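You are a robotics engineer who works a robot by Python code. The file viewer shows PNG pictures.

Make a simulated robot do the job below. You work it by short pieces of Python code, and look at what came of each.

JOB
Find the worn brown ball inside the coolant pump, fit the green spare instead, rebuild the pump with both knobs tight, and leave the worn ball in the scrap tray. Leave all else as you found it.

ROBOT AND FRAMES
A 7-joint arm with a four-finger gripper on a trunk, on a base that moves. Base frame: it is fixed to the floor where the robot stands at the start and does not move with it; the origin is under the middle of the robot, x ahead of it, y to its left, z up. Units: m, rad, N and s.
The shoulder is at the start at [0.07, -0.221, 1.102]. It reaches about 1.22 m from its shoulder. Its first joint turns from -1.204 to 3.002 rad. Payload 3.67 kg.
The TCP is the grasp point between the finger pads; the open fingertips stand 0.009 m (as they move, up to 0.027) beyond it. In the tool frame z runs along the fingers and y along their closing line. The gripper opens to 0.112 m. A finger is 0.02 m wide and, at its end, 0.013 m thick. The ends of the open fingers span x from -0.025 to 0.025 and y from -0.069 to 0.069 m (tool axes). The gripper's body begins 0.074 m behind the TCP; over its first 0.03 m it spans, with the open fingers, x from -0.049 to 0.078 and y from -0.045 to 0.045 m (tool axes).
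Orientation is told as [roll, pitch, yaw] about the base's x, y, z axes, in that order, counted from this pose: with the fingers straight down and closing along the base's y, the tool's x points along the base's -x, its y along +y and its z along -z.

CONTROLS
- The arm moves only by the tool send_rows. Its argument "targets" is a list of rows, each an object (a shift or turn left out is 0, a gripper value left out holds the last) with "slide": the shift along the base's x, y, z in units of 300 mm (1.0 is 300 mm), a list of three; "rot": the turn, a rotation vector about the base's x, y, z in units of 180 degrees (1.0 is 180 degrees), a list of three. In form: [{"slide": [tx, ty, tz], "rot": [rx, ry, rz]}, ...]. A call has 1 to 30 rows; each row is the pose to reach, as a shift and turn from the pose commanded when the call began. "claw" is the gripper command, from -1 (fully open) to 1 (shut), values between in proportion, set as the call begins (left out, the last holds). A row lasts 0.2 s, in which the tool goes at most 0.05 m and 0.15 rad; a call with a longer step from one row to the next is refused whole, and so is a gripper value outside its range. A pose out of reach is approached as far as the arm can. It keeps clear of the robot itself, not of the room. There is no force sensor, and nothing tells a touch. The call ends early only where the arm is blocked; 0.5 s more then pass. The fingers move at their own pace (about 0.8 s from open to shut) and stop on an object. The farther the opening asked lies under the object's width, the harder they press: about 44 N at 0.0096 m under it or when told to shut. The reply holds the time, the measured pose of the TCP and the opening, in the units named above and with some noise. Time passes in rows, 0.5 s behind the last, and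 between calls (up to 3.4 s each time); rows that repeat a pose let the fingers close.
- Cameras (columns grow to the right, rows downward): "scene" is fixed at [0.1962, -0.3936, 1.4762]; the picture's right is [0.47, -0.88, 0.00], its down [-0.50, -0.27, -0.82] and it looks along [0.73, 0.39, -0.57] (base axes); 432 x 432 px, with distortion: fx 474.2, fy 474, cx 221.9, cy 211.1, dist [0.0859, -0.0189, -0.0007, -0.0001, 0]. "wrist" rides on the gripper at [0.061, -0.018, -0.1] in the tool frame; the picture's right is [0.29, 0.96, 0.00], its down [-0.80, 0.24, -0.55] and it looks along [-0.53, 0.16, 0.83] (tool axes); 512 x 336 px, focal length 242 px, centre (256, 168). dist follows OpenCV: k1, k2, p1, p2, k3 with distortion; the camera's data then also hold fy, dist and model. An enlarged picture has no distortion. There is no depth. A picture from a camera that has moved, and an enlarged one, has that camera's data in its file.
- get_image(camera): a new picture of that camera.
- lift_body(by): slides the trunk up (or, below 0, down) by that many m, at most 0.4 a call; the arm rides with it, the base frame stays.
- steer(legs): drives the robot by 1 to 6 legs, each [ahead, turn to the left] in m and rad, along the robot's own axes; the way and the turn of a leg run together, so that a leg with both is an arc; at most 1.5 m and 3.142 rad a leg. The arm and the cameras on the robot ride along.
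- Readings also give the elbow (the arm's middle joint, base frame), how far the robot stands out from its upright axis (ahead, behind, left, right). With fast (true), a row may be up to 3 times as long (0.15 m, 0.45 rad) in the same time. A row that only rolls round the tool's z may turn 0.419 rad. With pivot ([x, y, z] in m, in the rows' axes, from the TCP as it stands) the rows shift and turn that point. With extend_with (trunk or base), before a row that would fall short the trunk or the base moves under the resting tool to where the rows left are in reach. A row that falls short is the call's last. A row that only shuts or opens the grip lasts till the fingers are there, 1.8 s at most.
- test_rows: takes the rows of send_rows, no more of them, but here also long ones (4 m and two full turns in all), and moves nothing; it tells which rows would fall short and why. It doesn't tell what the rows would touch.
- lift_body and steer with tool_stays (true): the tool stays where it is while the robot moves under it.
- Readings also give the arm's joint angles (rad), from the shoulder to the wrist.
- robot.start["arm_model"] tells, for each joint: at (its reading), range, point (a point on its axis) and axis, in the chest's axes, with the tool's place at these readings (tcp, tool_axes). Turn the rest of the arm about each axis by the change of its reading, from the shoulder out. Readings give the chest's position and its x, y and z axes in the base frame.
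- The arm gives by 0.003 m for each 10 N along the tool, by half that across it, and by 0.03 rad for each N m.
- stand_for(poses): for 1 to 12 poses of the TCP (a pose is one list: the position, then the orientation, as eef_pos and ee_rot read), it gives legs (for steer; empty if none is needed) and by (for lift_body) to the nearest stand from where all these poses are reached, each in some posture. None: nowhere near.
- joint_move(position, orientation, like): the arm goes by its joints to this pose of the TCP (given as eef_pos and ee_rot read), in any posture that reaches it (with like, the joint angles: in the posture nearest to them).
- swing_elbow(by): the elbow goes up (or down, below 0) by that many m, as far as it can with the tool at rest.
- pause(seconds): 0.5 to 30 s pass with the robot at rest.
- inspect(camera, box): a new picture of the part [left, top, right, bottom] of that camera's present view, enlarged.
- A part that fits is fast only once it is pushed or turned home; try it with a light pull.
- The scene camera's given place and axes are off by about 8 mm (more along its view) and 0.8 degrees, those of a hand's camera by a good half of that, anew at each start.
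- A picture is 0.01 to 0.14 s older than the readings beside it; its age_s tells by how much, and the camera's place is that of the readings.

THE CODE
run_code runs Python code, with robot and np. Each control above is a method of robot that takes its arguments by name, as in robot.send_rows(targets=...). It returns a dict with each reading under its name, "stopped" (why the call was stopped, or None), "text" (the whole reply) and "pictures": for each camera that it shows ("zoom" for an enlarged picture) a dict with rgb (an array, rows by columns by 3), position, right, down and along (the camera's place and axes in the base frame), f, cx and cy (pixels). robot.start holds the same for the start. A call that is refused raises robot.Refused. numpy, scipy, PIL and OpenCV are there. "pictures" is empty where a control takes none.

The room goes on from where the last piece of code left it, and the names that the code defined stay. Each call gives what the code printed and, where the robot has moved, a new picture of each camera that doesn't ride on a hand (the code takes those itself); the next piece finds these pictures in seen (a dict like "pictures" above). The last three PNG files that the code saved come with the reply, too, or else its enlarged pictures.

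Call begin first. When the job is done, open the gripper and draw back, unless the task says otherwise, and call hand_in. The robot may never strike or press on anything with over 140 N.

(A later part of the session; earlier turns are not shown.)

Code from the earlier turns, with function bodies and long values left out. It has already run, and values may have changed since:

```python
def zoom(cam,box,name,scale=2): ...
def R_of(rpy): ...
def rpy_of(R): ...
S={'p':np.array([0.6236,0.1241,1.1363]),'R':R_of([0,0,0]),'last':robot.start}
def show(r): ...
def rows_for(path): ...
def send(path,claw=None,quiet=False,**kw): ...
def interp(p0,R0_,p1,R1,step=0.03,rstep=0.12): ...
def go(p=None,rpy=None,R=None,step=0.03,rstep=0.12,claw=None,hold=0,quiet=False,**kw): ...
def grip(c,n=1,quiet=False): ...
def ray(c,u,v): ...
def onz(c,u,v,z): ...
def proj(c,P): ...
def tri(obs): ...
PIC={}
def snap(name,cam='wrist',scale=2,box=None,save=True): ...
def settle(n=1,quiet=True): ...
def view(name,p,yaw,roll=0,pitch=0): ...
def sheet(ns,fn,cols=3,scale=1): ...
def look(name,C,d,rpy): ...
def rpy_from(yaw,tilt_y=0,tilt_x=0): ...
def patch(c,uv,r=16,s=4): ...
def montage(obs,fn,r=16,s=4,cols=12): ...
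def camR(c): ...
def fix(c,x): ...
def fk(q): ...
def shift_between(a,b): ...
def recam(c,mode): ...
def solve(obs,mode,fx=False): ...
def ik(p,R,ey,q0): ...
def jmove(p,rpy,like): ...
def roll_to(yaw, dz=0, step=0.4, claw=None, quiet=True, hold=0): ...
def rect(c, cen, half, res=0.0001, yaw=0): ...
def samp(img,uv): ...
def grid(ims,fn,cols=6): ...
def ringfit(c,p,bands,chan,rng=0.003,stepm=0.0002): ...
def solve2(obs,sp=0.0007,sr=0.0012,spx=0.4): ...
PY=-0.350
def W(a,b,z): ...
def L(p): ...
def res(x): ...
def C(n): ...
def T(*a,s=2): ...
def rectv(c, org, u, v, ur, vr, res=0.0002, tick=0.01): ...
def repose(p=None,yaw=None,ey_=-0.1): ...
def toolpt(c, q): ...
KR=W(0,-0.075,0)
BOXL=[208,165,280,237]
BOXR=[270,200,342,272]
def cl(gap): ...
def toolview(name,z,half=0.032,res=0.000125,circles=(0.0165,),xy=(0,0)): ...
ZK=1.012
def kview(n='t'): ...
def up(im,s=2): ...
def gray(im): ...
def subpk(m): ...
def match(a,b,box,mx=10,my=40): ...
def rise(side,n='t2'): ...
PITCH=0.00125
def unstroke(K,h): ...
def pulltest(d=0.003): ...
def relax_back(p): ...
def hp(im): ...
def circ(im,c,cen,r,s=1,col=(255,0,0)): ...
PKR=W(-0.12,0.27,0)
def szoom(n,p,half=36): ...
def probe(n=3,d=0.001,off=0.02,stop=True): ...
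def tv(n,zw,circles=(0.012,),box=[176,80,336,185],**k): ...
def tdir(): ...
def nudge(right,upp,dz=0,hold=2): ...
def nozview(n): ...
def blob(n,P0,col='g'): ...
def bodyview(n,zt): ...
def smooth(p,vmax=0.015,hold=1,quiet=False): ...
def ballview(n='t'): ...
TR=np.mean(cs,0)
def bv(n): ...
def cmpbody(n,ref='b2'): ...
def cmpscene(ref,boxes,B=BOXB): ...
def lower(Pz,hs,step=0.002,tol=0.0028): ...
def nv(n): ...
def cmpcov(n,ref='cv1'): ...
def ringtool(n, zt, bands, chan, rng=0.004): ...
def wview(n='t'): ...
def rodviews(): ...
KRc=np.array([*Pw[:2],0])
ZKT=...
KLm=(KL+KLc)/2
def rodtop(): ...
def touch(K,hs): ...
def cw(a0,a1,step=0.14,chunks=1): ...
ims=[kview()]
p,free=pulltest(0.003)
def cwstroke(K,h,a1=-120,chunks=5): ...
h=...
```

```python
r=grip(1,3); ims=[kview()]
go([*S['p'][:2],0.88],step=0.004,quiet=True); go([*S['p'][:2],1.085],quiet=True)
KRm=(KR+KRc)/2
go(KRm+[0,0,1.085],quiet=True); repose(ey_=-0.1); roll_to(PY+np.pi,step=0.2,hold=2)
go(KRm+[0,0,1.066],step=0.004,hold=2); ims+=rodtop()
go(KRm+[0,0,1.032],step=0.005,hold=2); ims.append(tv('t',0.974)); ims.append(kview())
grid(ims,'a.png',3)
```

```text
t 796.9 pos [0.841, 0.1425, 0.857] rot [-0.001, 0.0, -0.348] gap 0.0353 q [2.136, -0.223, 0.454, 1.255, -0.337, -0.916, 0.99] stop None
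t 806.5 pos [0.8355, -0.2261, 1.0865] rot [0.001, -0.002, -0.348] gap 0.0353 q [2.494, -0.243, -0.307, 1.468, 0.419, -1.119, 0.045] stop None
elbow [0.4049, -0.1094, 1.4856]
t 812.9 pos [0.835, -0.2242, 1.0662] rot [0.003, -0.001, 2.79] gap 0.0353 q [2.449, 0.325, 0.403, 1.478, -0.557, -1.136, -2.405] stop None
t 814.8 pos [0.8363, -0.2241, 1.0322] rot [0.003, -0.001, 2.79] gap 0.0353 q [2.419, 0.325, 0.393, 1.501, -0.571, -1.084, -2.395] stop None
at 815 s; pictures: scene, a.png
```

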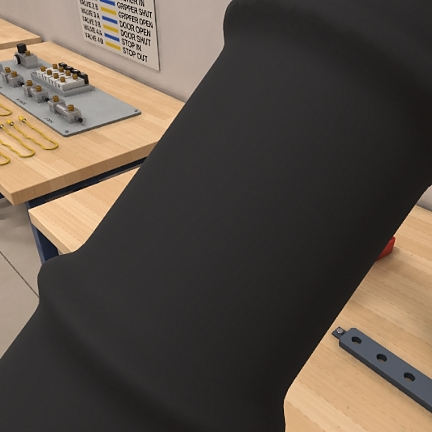

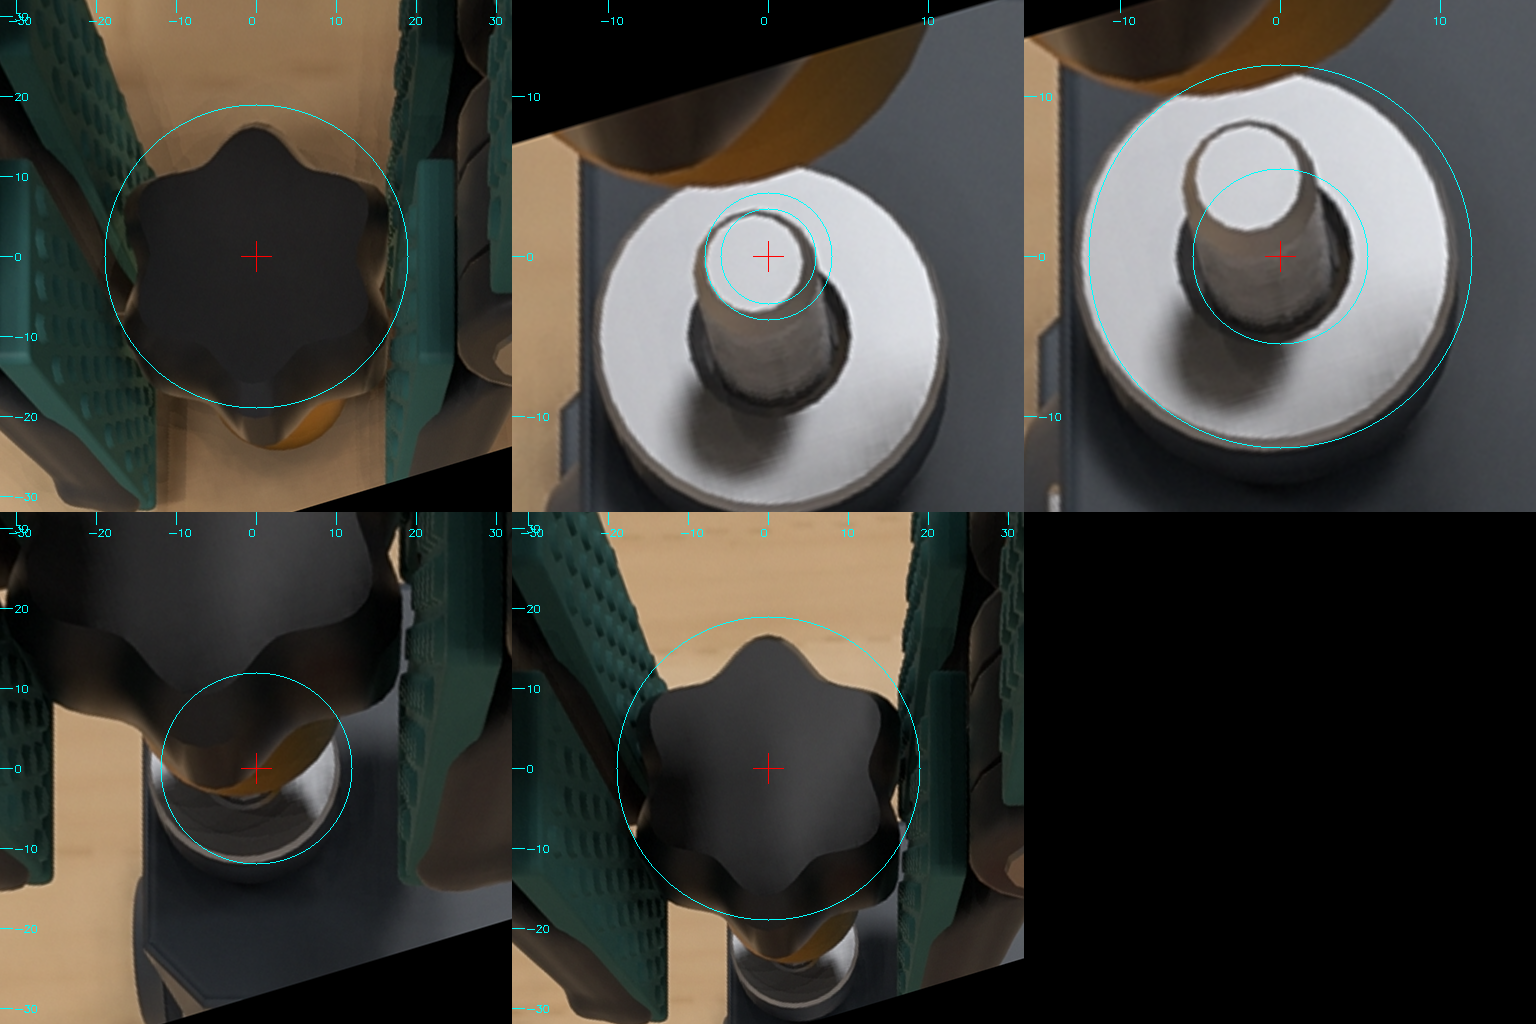

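```python
nudge(-1.0,-0.3); KRm=np.array([*S['p'][:2],0]); print(L(KRm)); ims=[tv('t',0.974)]
touch(KRm,[0.016,0.013,0.010,0.007,0.005,0.004])
z=S['last']['eef_pos'][2]-ZK; print(z)
if z<0.0085:
    go(KRm+[0,0,ZK+0.0045],hold=1,quiet=True)
    ok=cw(180,-120,chunks=5); ims.append(kview())
    go(S['p']+[0,0,0.0015],hold=1,quiet=True)
    p,free=pulltest(0.003); print(free)
    go(p,hold=1,quiet=True); ims.append(PIC['pb']['rgb'])
grid(ims,'a.png',3)
```

```text
t 815.5 pos [0.8364, -0.2262, 1.0321] rot [0.003, -0.001, 2.79] gap 0.0353 q [2.419, 0.326, 0.393, 1.504, -0.571, -1.084, -2.395] stop None
[ 0.0003 -0.0765  0.    ]
h 0.0160 err [0.  0.5 0.4] bg shift [0 0 0]
h 0.0130 err [ 0.2  0.5 -0.2] bg shift [0.96 5.68 0.97]
h 0.0100 err [-0.4  1.4 -0.2] bg shift [2.   3.98 0.98]
h 0.0070 err [ 0.2  0.2 -0.8] bg shift [-1.21  7.08  0.99]
h 0.0050 err [0.2 0.2 1.2] bg shift [-0.07  0.05  1.  ]
h 0.0040 err [0.3 0.2 2.2] bg shift [ 0.   -0.03  1.  ]
0.006199999999999983
a 120 lag -0.08 gap 0.0353 err [0.6 0.4 1.7] None
a 60 lag -0.01 gap 0.0353 err [0.6 0.2 1.1] None
a 0 lag -0.23 gap 0.0353 err [ 0.7 -0.2  1.1] None
a -60 lag 0.18 gap 0.0353 err [ 0.8 -0.6  1.4] None
a -120 lag 0.02 gap 0.0353 err [ 0.4 -0.4  1.3] None
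pull: dz read 0.0001 shift [-0.11  0.01  1.  ]
False
at 833 s; pictures: scene, a.png
```

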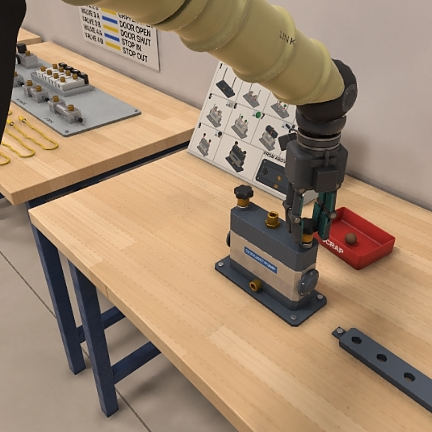

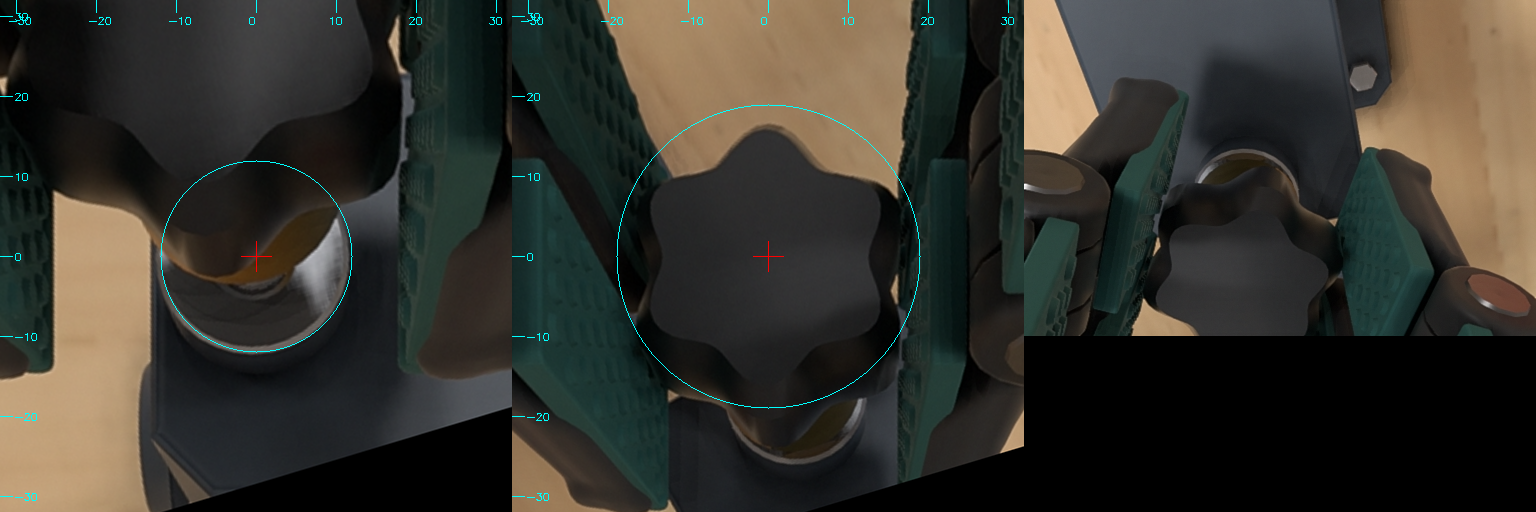

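```python
KRm=(KR+KRc)/2
grip(cl(0.056),2,True); h=rise('R')/1000
while h>0.0016:
    ok=cwstroke(KRm,h,chunks=3); grip(cl(0.056),2,True); h0=h; h=rise('R')/1000
    if not ok or h>h0-0.0005: break
if ok and h<0.0016:
    ok=cwstroke(KRm,h,a1=30,chunks=2)
    if ok: ok=cw(30,-60,step=0.07,chunks=9)
print(ok)
grid([kview(),PIC['t2']['rgb']],'a.png',3)
```

```text
rise 3.92 mm (dx 1.7, score 0.93)
a 80 lag 0.16 gap 0.0353 err [ 0.4 -1.8  0.8] None
a -20 lag 0.00 gap 0.0353 err [ 0.3 -1.2  0.5] None
a -120 lag -0.15 gap 0.0353 err [-0.1 -1.1  0.5] None
rise 2.86 mm (dx 1.2, score 0.94)
a 80 lag 0.16 gap 0.0352 err [-0.3 -0.9 -0.8] None
a -20 lag -0.23 gap 0.0352 err [ 1.1 -0.8  0. ] None
a -120 lag 0.02 gap 0.0352 err [ 0.9 -0.8 -0. ] None
rise 1.84 mm (dx 0.9, score 0.94)
a 80 lag -0.24 gap 0.0353 err [1.7 0.1 0.9] None
a -20 lag -0.17 gap 0.0353 err [ 0.4 -1.   0.8] None
a -120 lag 0.02 gap 0.0353 err [-0.4 -1.2  0.1] None
rise 0.83 mm (dx 0.6, score 0.93)
a 105 lag -0.21 gap 0.0353 err [0.7 0.2 1.8] None
a 30 lag -0.32 gap 0.0353 err [0.9 0.7 0.7] None
a 20 lag -0.00 gap 0.0353 err [0.9 0.5 0.7] None
a 10 lag 0.14 gap 0.0353 err [0.9 0.3 0.7] None
a 0 lag 0.00 gap 0.0353 err [ 0.8 -1.3  1.4] None
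a -10 lag -0.03 gap 0.0353 err [ 0.7 -1.5  1.4] None
a -20 lag -0.11 gap 0.0353 err [ 0.6 -1.7  1.5] None
a -30 lag 0.26 gap 0.0353 err [ 0.4 -1.8  1.5] None
a -40 lag 0.06 gap 0.0353 err [ 0.6 -1.3  1.9] None
a -50 lag 0.15 gap 0.0353 err [ 0.4 -1.4  2. ] None
a -60 lag 0.41 gap 0.0353 err [ 0.2 -1.5  2. ] None
True
at 900 s; pictures: scene, a.png
```

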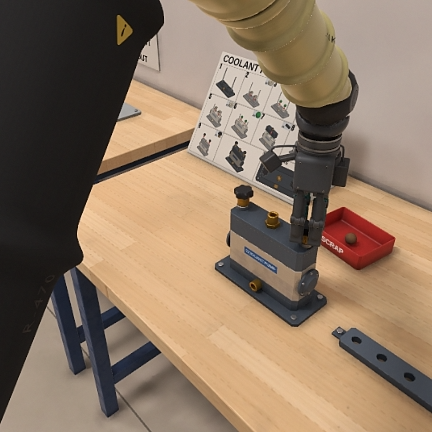

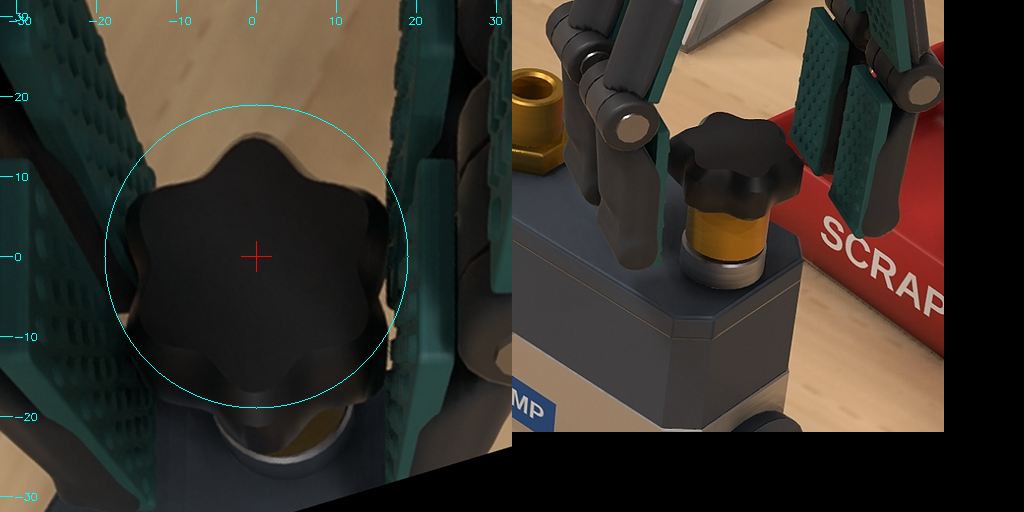

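```python
def kraw(n='t'):
    snap(n,box=[166,100,346,218],save=False); return toolview(n,ZK-1.007,circles=())
def slip(A,B):
    m=match(A,B,(205,115,305,185),mx=40,my=25); return np.degrees(-m[0]/8/16.5)
def snug(a0,n,A=None,d=2,maxlag=2.0,maxslip=3.0):
    if A is None: A=kraw()
    for a in a0-d*np.arange(1,n+1):
        r=roll_to(PY+np.radians(a),step=0.04,hold=1)
        lag=np.degrees((r['ee_rot'][2]-S['yaw']+np.pi)%(2*np.pi)-np.pi); B=kraw(); sl=slip(A,B)
        print('a %.0f lag %.2f slip %.2f knob at %.1f gap %.4f'%(a,lag,sl,a+lag+sl,r['finger_gap']),r['stopped'])
        if lag>maxlag or abs(sl)>maxslip or r['stopped'] or r['finger_gap']>0.0368: break
    return A,B,a
A,B,a=snug(-60,10)
grid([A,B],'a.png',3)
```

```text
a -62 lag 0.24 slip 0.06 knob at -61.7 gap 0.0353 None
a -64 lag 0.23 slip 0.04 knob at -63.7 gap 0.0353 None
a -66 lag 0.28 slip 0.03 knob at -65.7 gap 0.0353 None
a -68 lag 0.39 slip 0.06 knob at -67.6 gap 0.0353 None
a -70 lag 0.16 slip -0.01 knob at -69.9 gap 0.0353 None
a -72 lag 0.32 slip -0.07 knob at -71.7 gap 0.0353 None
a -74 lag 0.43 slip 0.00 knob at -73.6 gap 0.0353 None
a -76 lag 0.31 slip 0.04 knob at -75.6 gap 0.0353 None
a -78 lag 0.42 slip -0.00 knob at -77.6 gap 0.0353 None
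a -80 lag 0.36 slip -0.05 knob at -79.7 gap 0.0353 None
at 905 s; pictures: scene, a.png
```

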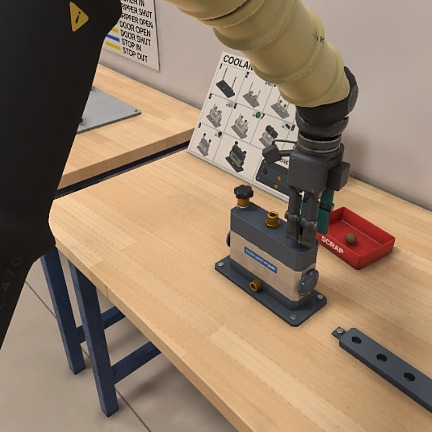

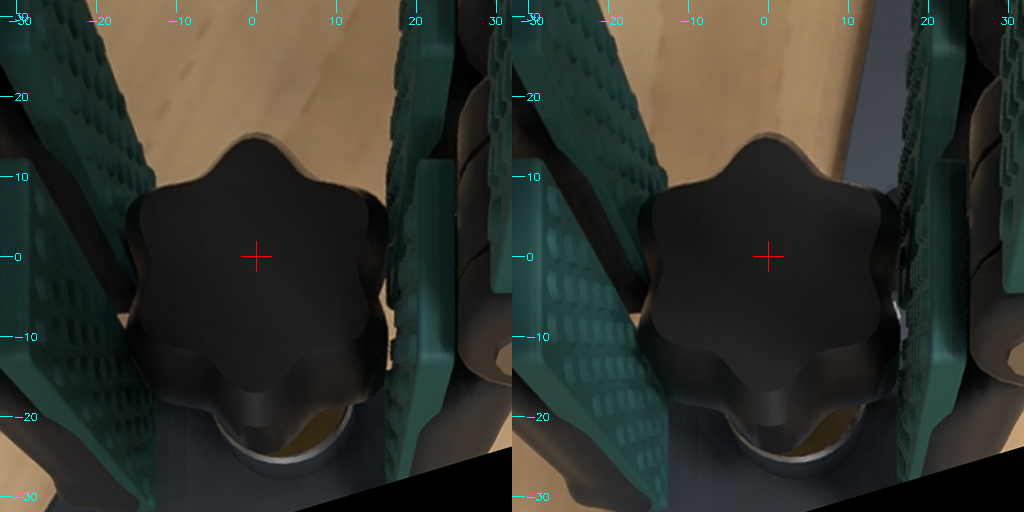

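```python
A,B,a=snug(-80,20,A=A,maxlag=1.0)
grid([A,B],'a.png',3)
```

```text
a -82 lag 0.58 slip -0.08 knob at -81.5 gap 0.0353 None
a -84 lag 0.69 slip 0.50 knob at -82.8 gap 0.0353 None
a -86 lag 0.51 slip 0.54 knob at -84.9 gap 0.0353 None
a -88 lag 0.51 slip 0.63 knob at -86.9 gap 0.0353 None
a -90 lag 0.56 slip 0.82 knob at -88.6 gap 0.0353 None
a -92 lag 0.61 slip 0.92 knob at -90.5 gap 0.0353 None
a -94 lag 0.72 slip 0.47 knob at -92.8 gap 0.0353 None
a -96 lag 0.49 slip 0.95 knob at -94.6 gap 0.0353 None
a -98 lag 0.71 slip 0.93 knob at -96.4 gap 0.0353 None
a -100 lag 0.36 slip 1.01 knob at -98.6 gap 0.0353 None
a -102 lag 0.76 slip 1.85 knob at -99.4 gap 0.0353 None
a -104 lag 0.41 slip 1.41 knob at -102.2 gap 0.0353 None
a -106 lag 0.75 slip 0.31 knob at -104.9 gap 0.0353 None
a -108 lag 0.46 slip 0.16 knob at -107.4 gap 0.0353 None
a -110 lag 0.51 slip 0.06 knob at -109.4 gap 0.0353 None
a -112 lag 0.45 slip -0.17 knob at -111.7 gap 0.0353 None
a -114 lag 0.73 slip 0.35 knob at -112.9 gap 0.0353 None
a -116 lag 0.61 slip 0.70 knob at -114.7 gap 0.0353 None
a -118 lag 0.43 slip 0.57 knob at -117.0 gap 0.0353 None
a -120 lag 0.77 slip 0.29 knob at -118.9 gap 0.0353 None
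at 915 s; pictures: scene, a.png
```

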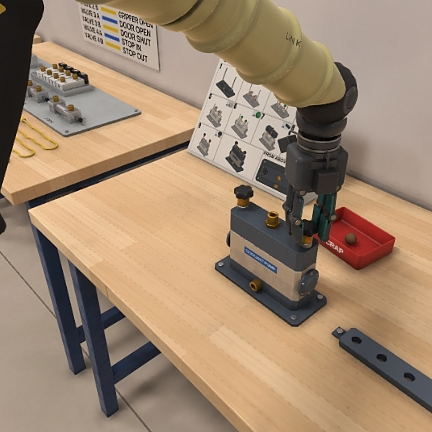

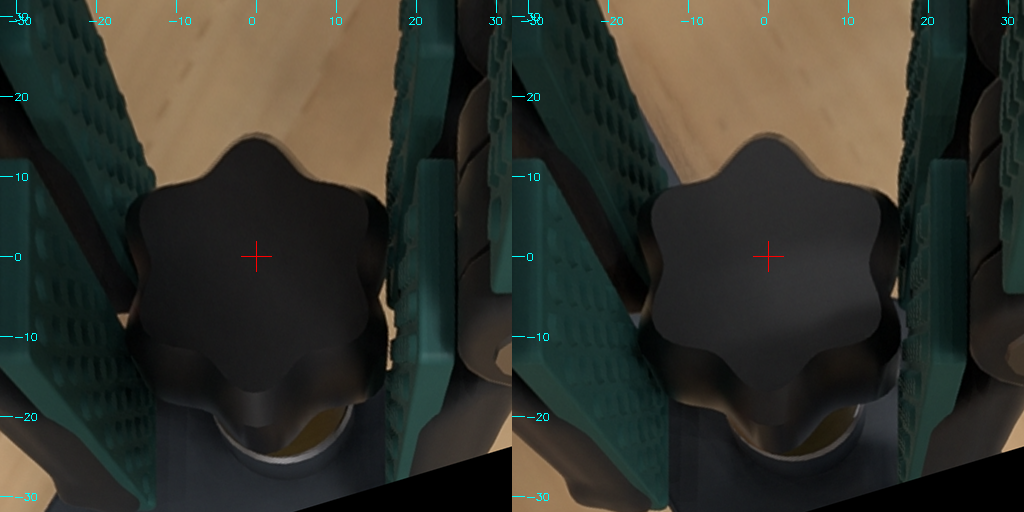

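```python
grip(cl(0.056),2,True); 
for i in range(2): h=rise('R')/1000
go([*S['p'][:2],1.08],step=0.012,quiet=True); go(W(-0.05,0,1.14),quiet=True,hold=1)
for i in range(2): h=rise('R')/1000
a=PIC['t2']['rgb'];b=PIC['refR']['rgb']
print('head',match(b,a,(150,108,250,230),mx=8,my=8),'cover',match(b,a,(130,300,260,400),mx=8,my=8))
grid([up(a[90:330,120:330],3),up(b[90:330,120:330],3)],'a.png',3)
```

```text
rise -0.06 mm (dx 0.4, score 0.95)
rise -0.06 mm (dx 0.4, score 0.95)
rise -0.07 mm (dx -0.1, score 0.99)
rise -0.07 mm (dx -0.1, score 0.99)
head (np.float32(-0.075185776), np.float32(0.25704384), 0.9887709021568298) cover (np.float32(-0.61854696), np.float32(1.991725), 0.8268394470214844)
at 919 s; pictures: scene, a.png
```

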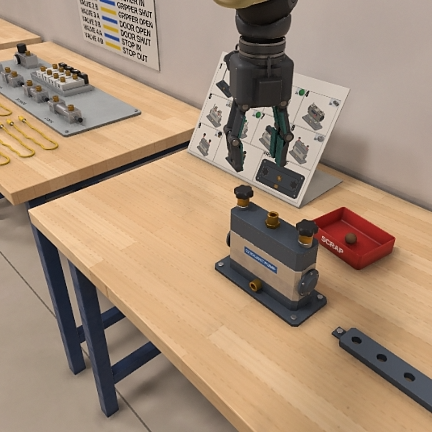

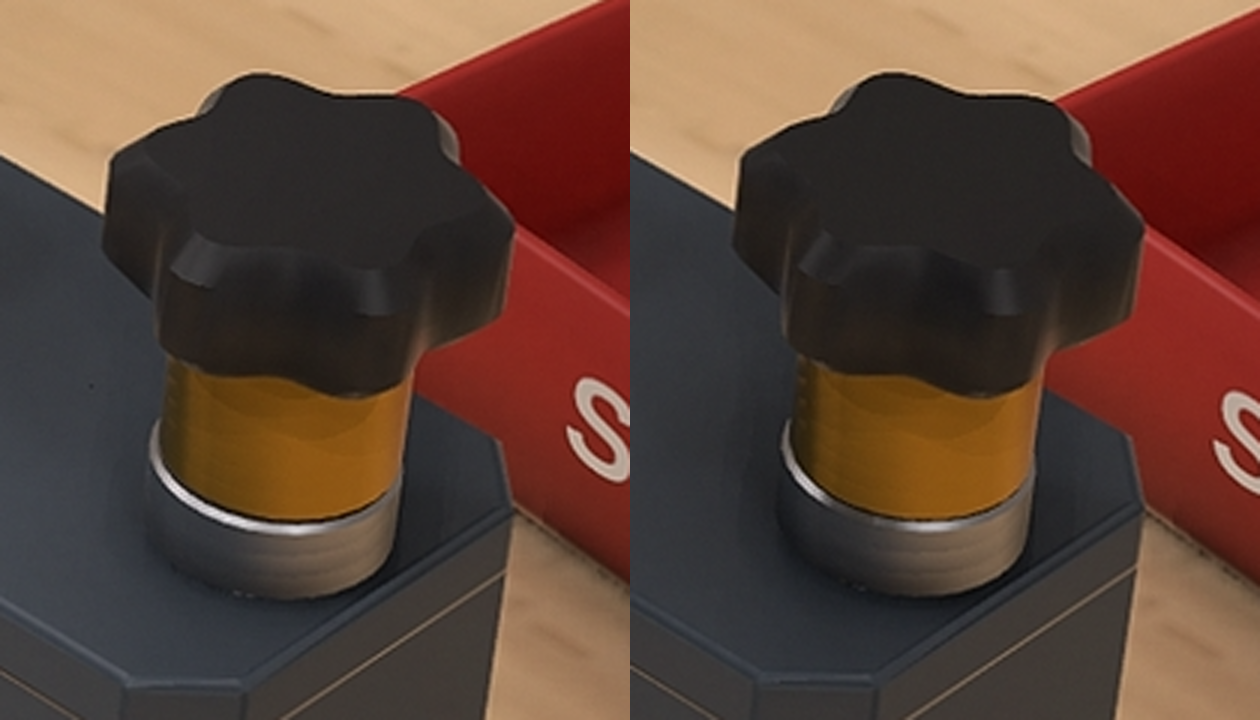

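```python
go(KLm+[0,0,1.08],quiet=True); go(KLm+[0,0,ZK+0.0008],step=0.01,hold=1,quiet=True)
ok=cwstroke(KLm,0.0008,a1=0,chunks=3)
if ok: ok=cw(0,-60,step=0.07,chunks=6)
if ok: A,B,a=snug(-60,15,d=4,maxlag=1.3)
grid([A,B],'a.png',3)
```

```text
a 120 lag -0.08 gap 0.0352 err [1.  2.  1.6] None
a 60 lag -0.07 gap 0.0352 err [1.5 0.7 2.1] None
a 0 lag -0.34 gap 0.0352 err [ 2.3 -0.3  1.9] None
a -10 lag -0.08 gap 0.0352 err [ 2.2 -0.5  2. ] None
a -20 lag 0.06 gap 0.0352 err [ 2.  -0.7  1.9] None
a -30 lag -0.31 gap 0.0352 err [ 2.3 -1.3  1.4] None
a -40 lag 0.18 gap 0.0352 err [ 2.1 -1.5  1.5] None
a -50 lag 0.27 gap 0.0352 err [ 1.8 -1.6  1.5] None
a -60 lag 0.01 gap 0.0352 err [ 1.2 -1.5  1.4] None
a -64 lag 0.12 slip 0.64 knob at -63.2 gap 0.0352 None
a -68 lag 0.16 slip 8.73 knob at -59.1 gap 0.0352 None
at 940 s; pictures: scene, a.png
```

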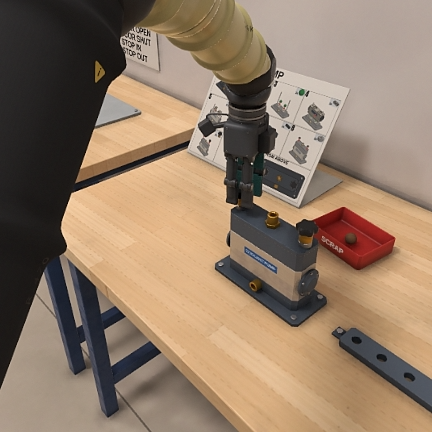

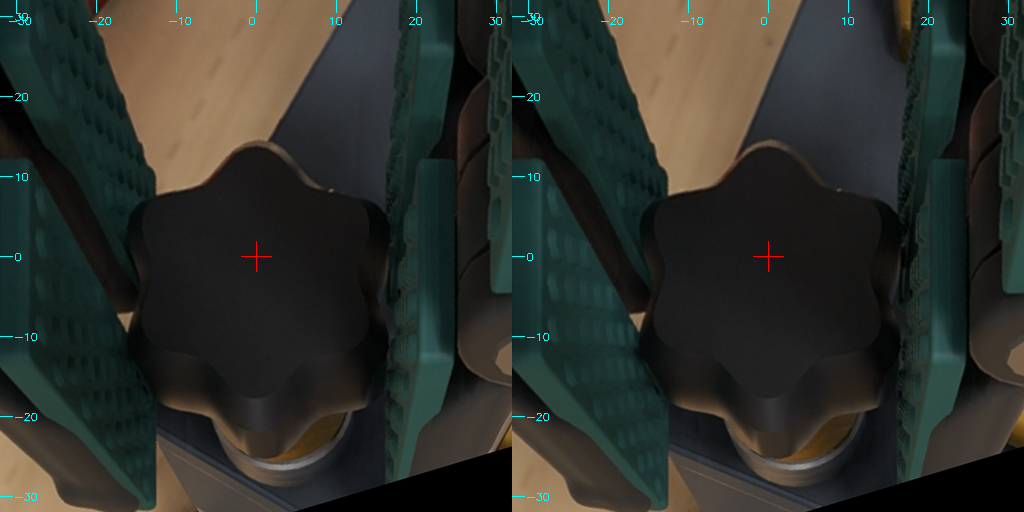

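```python
def snug2(a0,a1,d=4,maxlag=1.4):
    for a in np.arange(a0-d,a1-0.1,-d):
        r=roll_to(PY+np.radians(a),step=0.04,hold=1)
        lag=np.degrees((r['ee_rot'][2]-S['yaw']+np.pi)%(2*np.pi)-np.pi)
        print('a %.0f lag %.2f gap %.4f'%(a,lag,r['finger_gap']),r['stopped'] or '')
        if lag>maxlag or r['stopped'] or r['finger_gap']>0.0362: return a,True
    return a,False
a,hit=snug2(-68,-120)
B=kraw()
grip(cl(0.056),2,True)
if not hit: h=rise('L')
grid([A,B,PIC['t2']['rgb']],'a.png',3)
```

```text
a -72 lag 0.32 gap 0.0352 
a -76 lag 0.31 gap 0.0352 
a -80 lag 0.47 gap 0.0352 
a -84 lag 0.41 gap 0.0352 
a -88 lag 0.22 gap 0.0352 
a -92 lag 0.44 gap 0.0352 
a -96 lag 0.55 gap 0.0352 
a -100 lag 0.53 gap 0.0352 
a -104 lag 0.52 gap 0.0352 
a -108 lag 0.69 gap 0.0352 
a -112 lag 0.90 gap 0.0352 
a -116 lag 0.72 gap 0.0352 
a -120 lag 0.82 gap 0.0352 
rise -0.05 mm (dx 0.0, score 0.99)
at 951 s; pictures: scene, a.png
```

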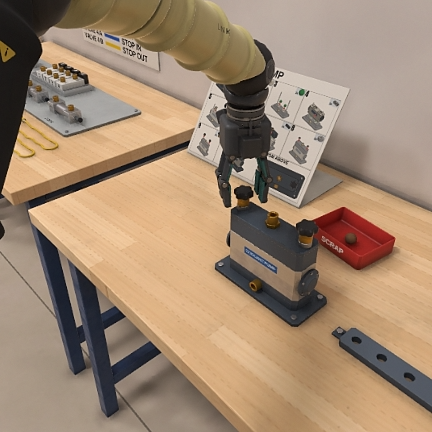

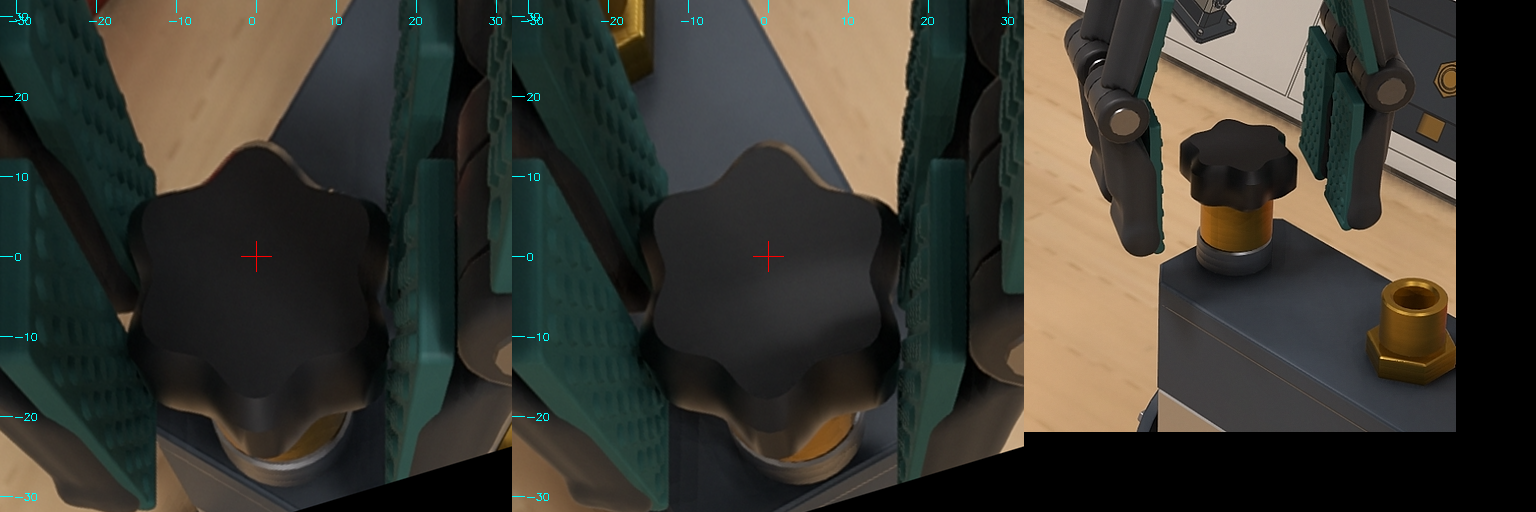

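```python
go(KLm+[0,0,ZK],quiet=True); roll_to(PY,hold=2); grip(1,3,True); A=kraw()
a,hit=snug2(0,-45,d=3,maxlag=1.4)
B=kraw(); print(a,hit)
grid([A,B],'a.png',3)
```

```text
a -3 lag 0.82 gap 0.0352 
a -6 lag 0.90 gap 0.0352 
a -9 lag 1.04 gap 0.0352 
a -12 lag 0.71 gap 0.0352 
a -15 lag 1.19 gap 0.0352 
a -18 lag 0.93 gap 0.0352 
a -21 lag 0.89 gap 0.0352 
a -24 lag 1.31 gap 0.0352 
a -27 lag 1.16 gap 0.0352 
a -30 lag 1.18 gap 0.0352 
a -33 lag 1.14 gap 0.0352 
a -36 lag 1.22 gap 0.0352 
a -39 lag 1.07 gap 0.0352 
a -42 lag 1.43 gap 0.0352 
-42.0 True
at 964 s; pictures: scene, a.png
```

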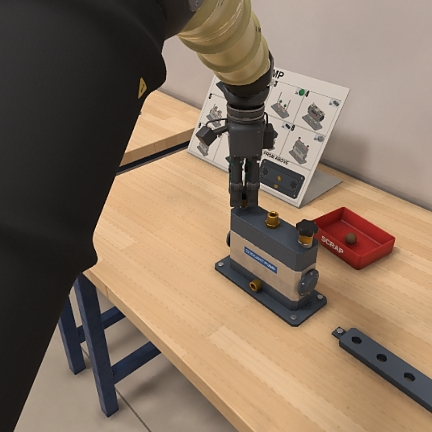

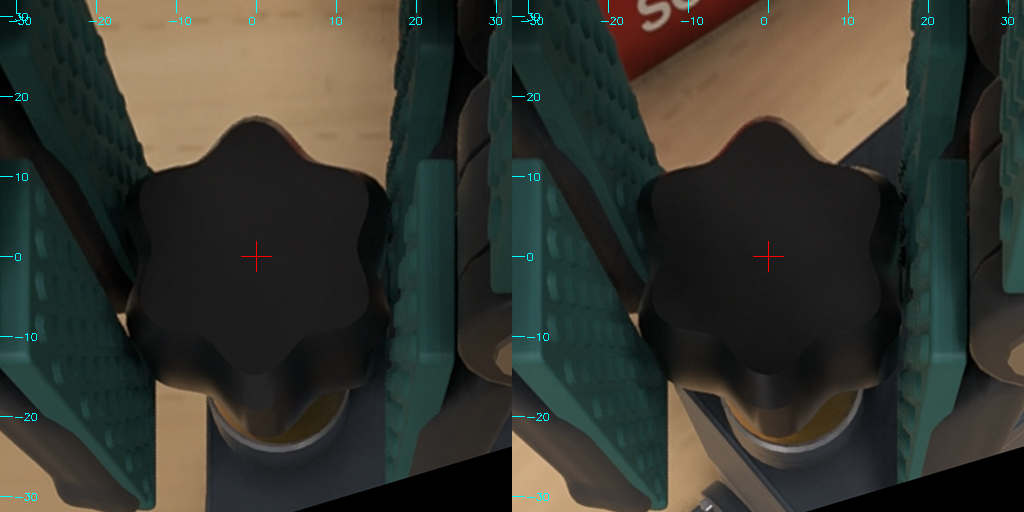

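```python
grip(cl(0.056),2,True); go([*S['p'][:2],1.075],step=0.012,quiet=True)
go(KRm+[0,0,1.075],quiet=True); roll_to(PY); repose(ey_=-0.1); go(KRm+[0,0,ZK],step=0.01,hold=2)
A0=kview(); r=grip(1,3); A=kraw()
a,hit=snug2(0,-48,d=3,maxlag=1.4)
B=kraw(); print(a,hit)
grid([A0,A,B],'a.png',3)
```

```text
t 971.5 pos [0.8367, -0.2242, 1.0756] rot [-0.001, 0.002, -0.351] gap 0.0561 q [2.484, -0.244, -0.307, 1.47, 0.421, -1.11, 0.051] stop None
elbow [0.4049, -0.1069, 1.4803]
t 973.5 pos [0.8354, -0.2257, 1.0127] rot [-0.001, 0.002, -0.351] gap 0.0561 q [2.436, -0.209, -0.25, 1.517, 0.38, -0.995, 0.075] stop None
t 974.4 pos [0.8358, -0.2271, 1.0121] rot [-0.002, 0.002, -0.351] gap 0.0354 q [2.436, -0.209, -0.25, 1.513, 0.38, -0.997, 0.075] stop None
a -3 lag 0.88 gap 0.0354 
a -6 lag 1.02 gap 0.0354 
a -9 lag 1.15 gap 0.0354 
a -12 lag 0.66 gap 0.0354 
a -15 lag 1.02 gap 0.0354 
a -18 lag 1.27 gap 0.0354 
a -21 lag 1.18 gap 0.0354 
a -24 lag 1.14 gap 0.0354 
a -27 lag 1.05 gap 0.0354 
a -30 lag 1.29 gap 0.0354 
a -33 lag 1.03 gap 0.0354 
a -36 lag 1.45 gap 0.0354 
-36.0 True
at 983 s; pictures: scene, a.png
```

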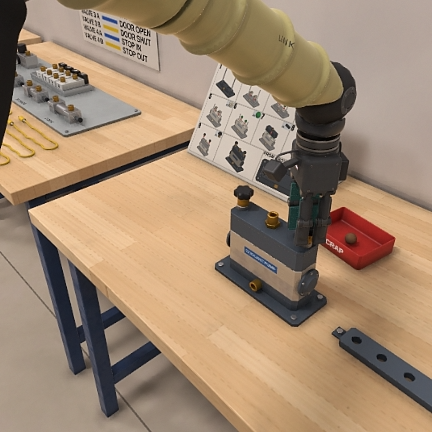

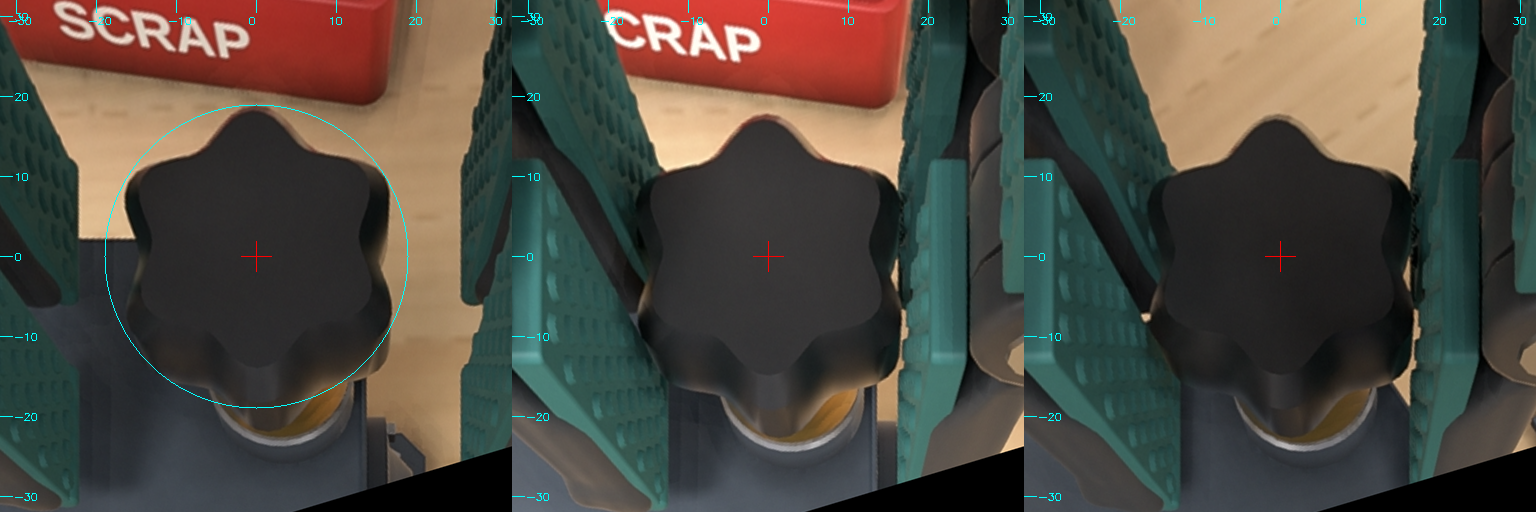

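```python
grip(cl(0.056),2,True); go([*S['p'][:2],1.10],step=0.012,quiet=True); grip(-1,1,True)
go([0.72,-0.1,1.16],quiet=True); roll_to(PY); 
try: repose(ey_=-0.1)
except Exception as e: print(e)
settle(2); w=snap('end_w',box=[110,60,400,250],save=False)['rgb']
go([0.63,0.10,1.16],quiet=True); robot.pause(seconds=2)
c=snap('endP',cam='scene',box=[205,175,355,335],save=False)
grid([up(PIC['refP']['rgb']),up(c['rgb'])],'a.png',2)
grid([snap('eL',cam='scene',box=BOXL,save=False)['rgb'],snap('eR',cam='scene',box=BOXR,save=False)['rgb'],szoom('t',TR,half=50),w],'b.png',2)
```

```text
t 991.4 pos [0.7205, -0.0994, 1.1615] rot [0.001, 0.002, -0.352] gap 0.1117 q [2.798, -0.227, 0.021, 1.693, 0.232, -1.105, 0.34] stop None
elbow [0.2756, -0.1044, 1.5661]
at 996 s; pictures: scene, a.png, b.png
```

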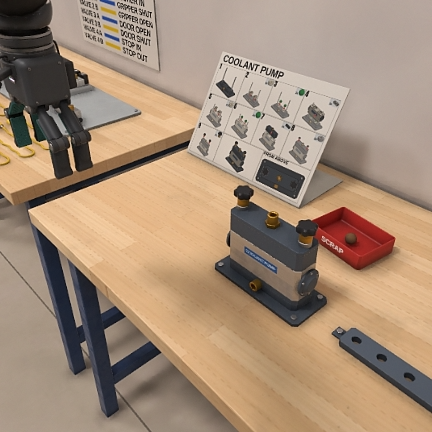

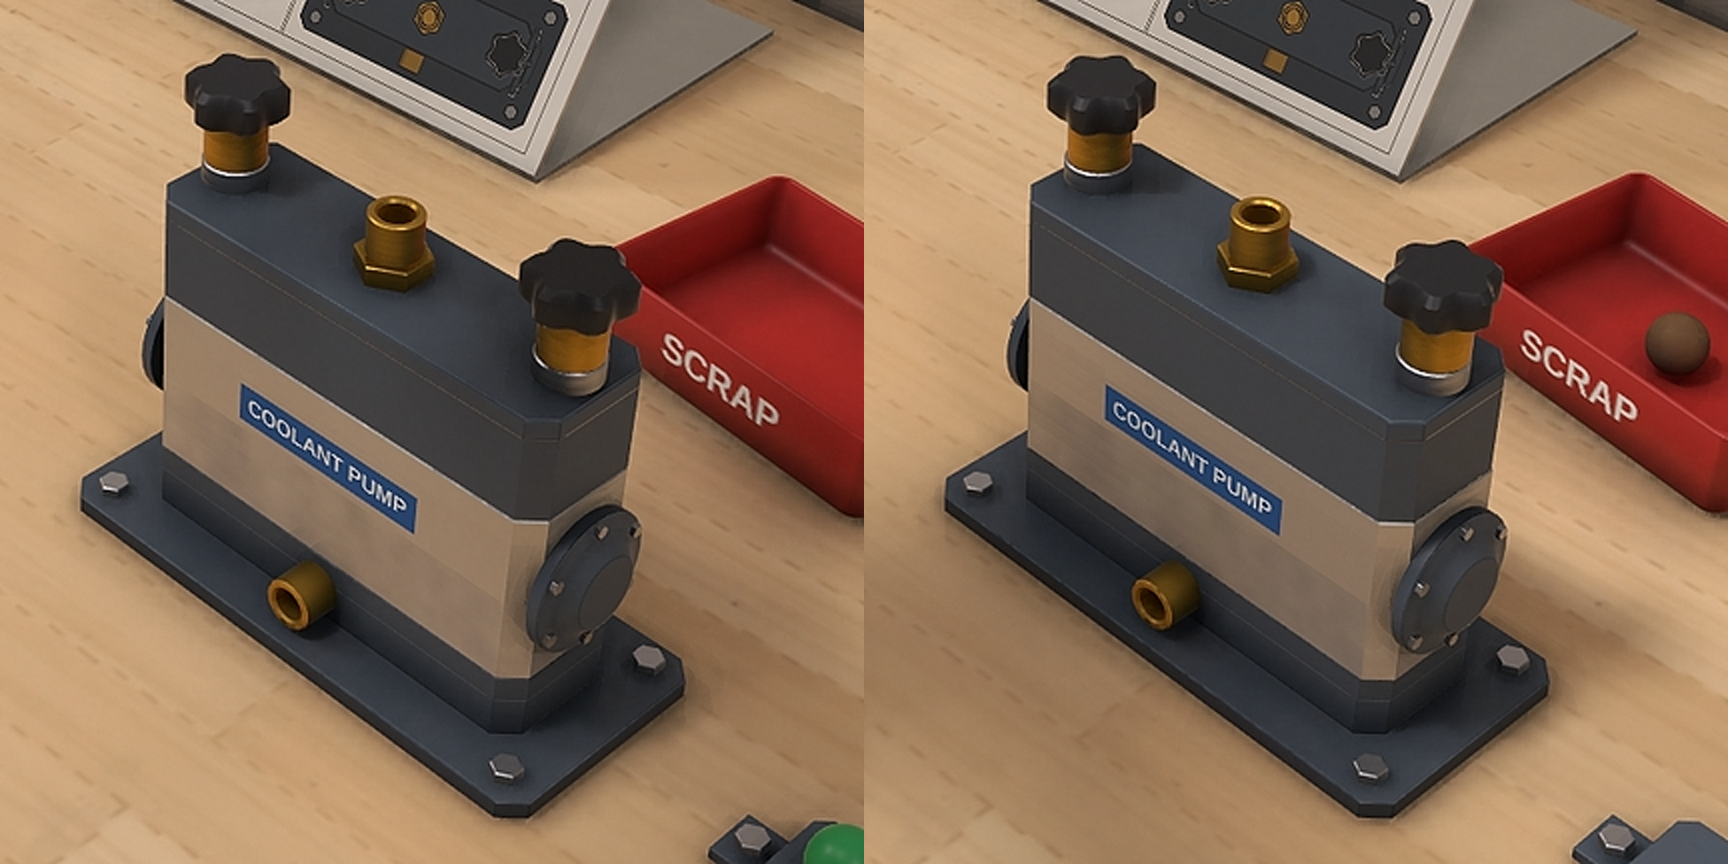

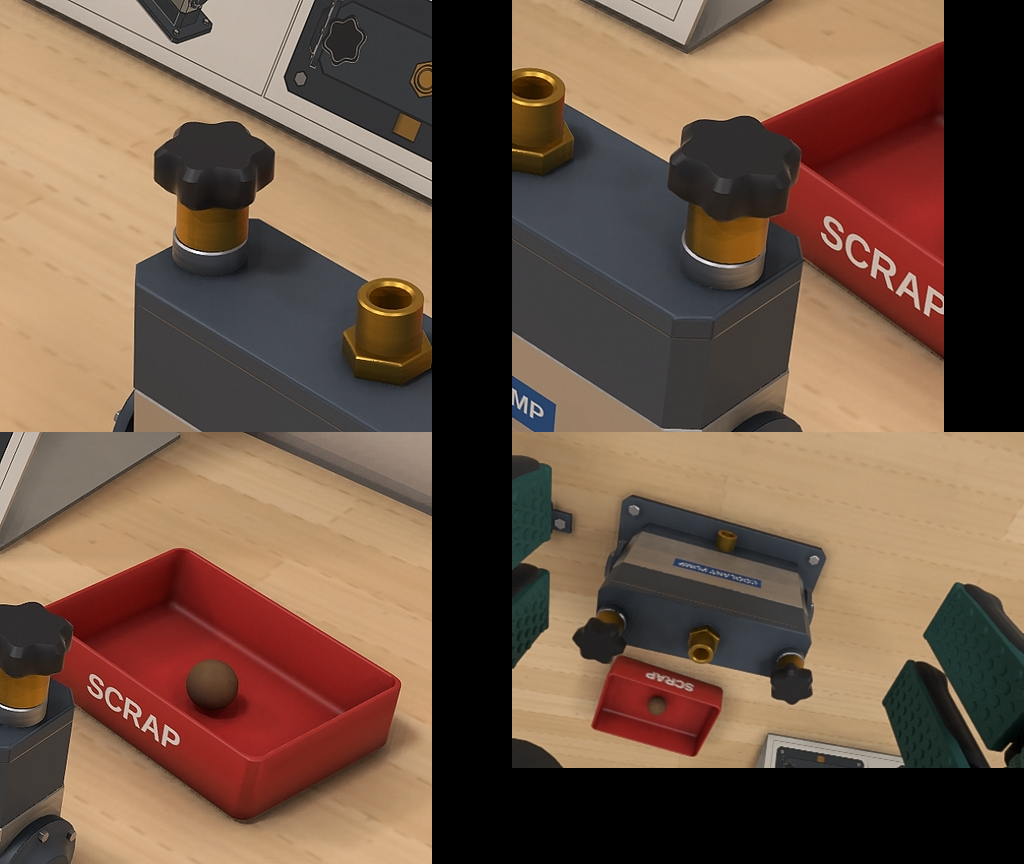

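Request:
hand_in()

```text
Handed in.
```

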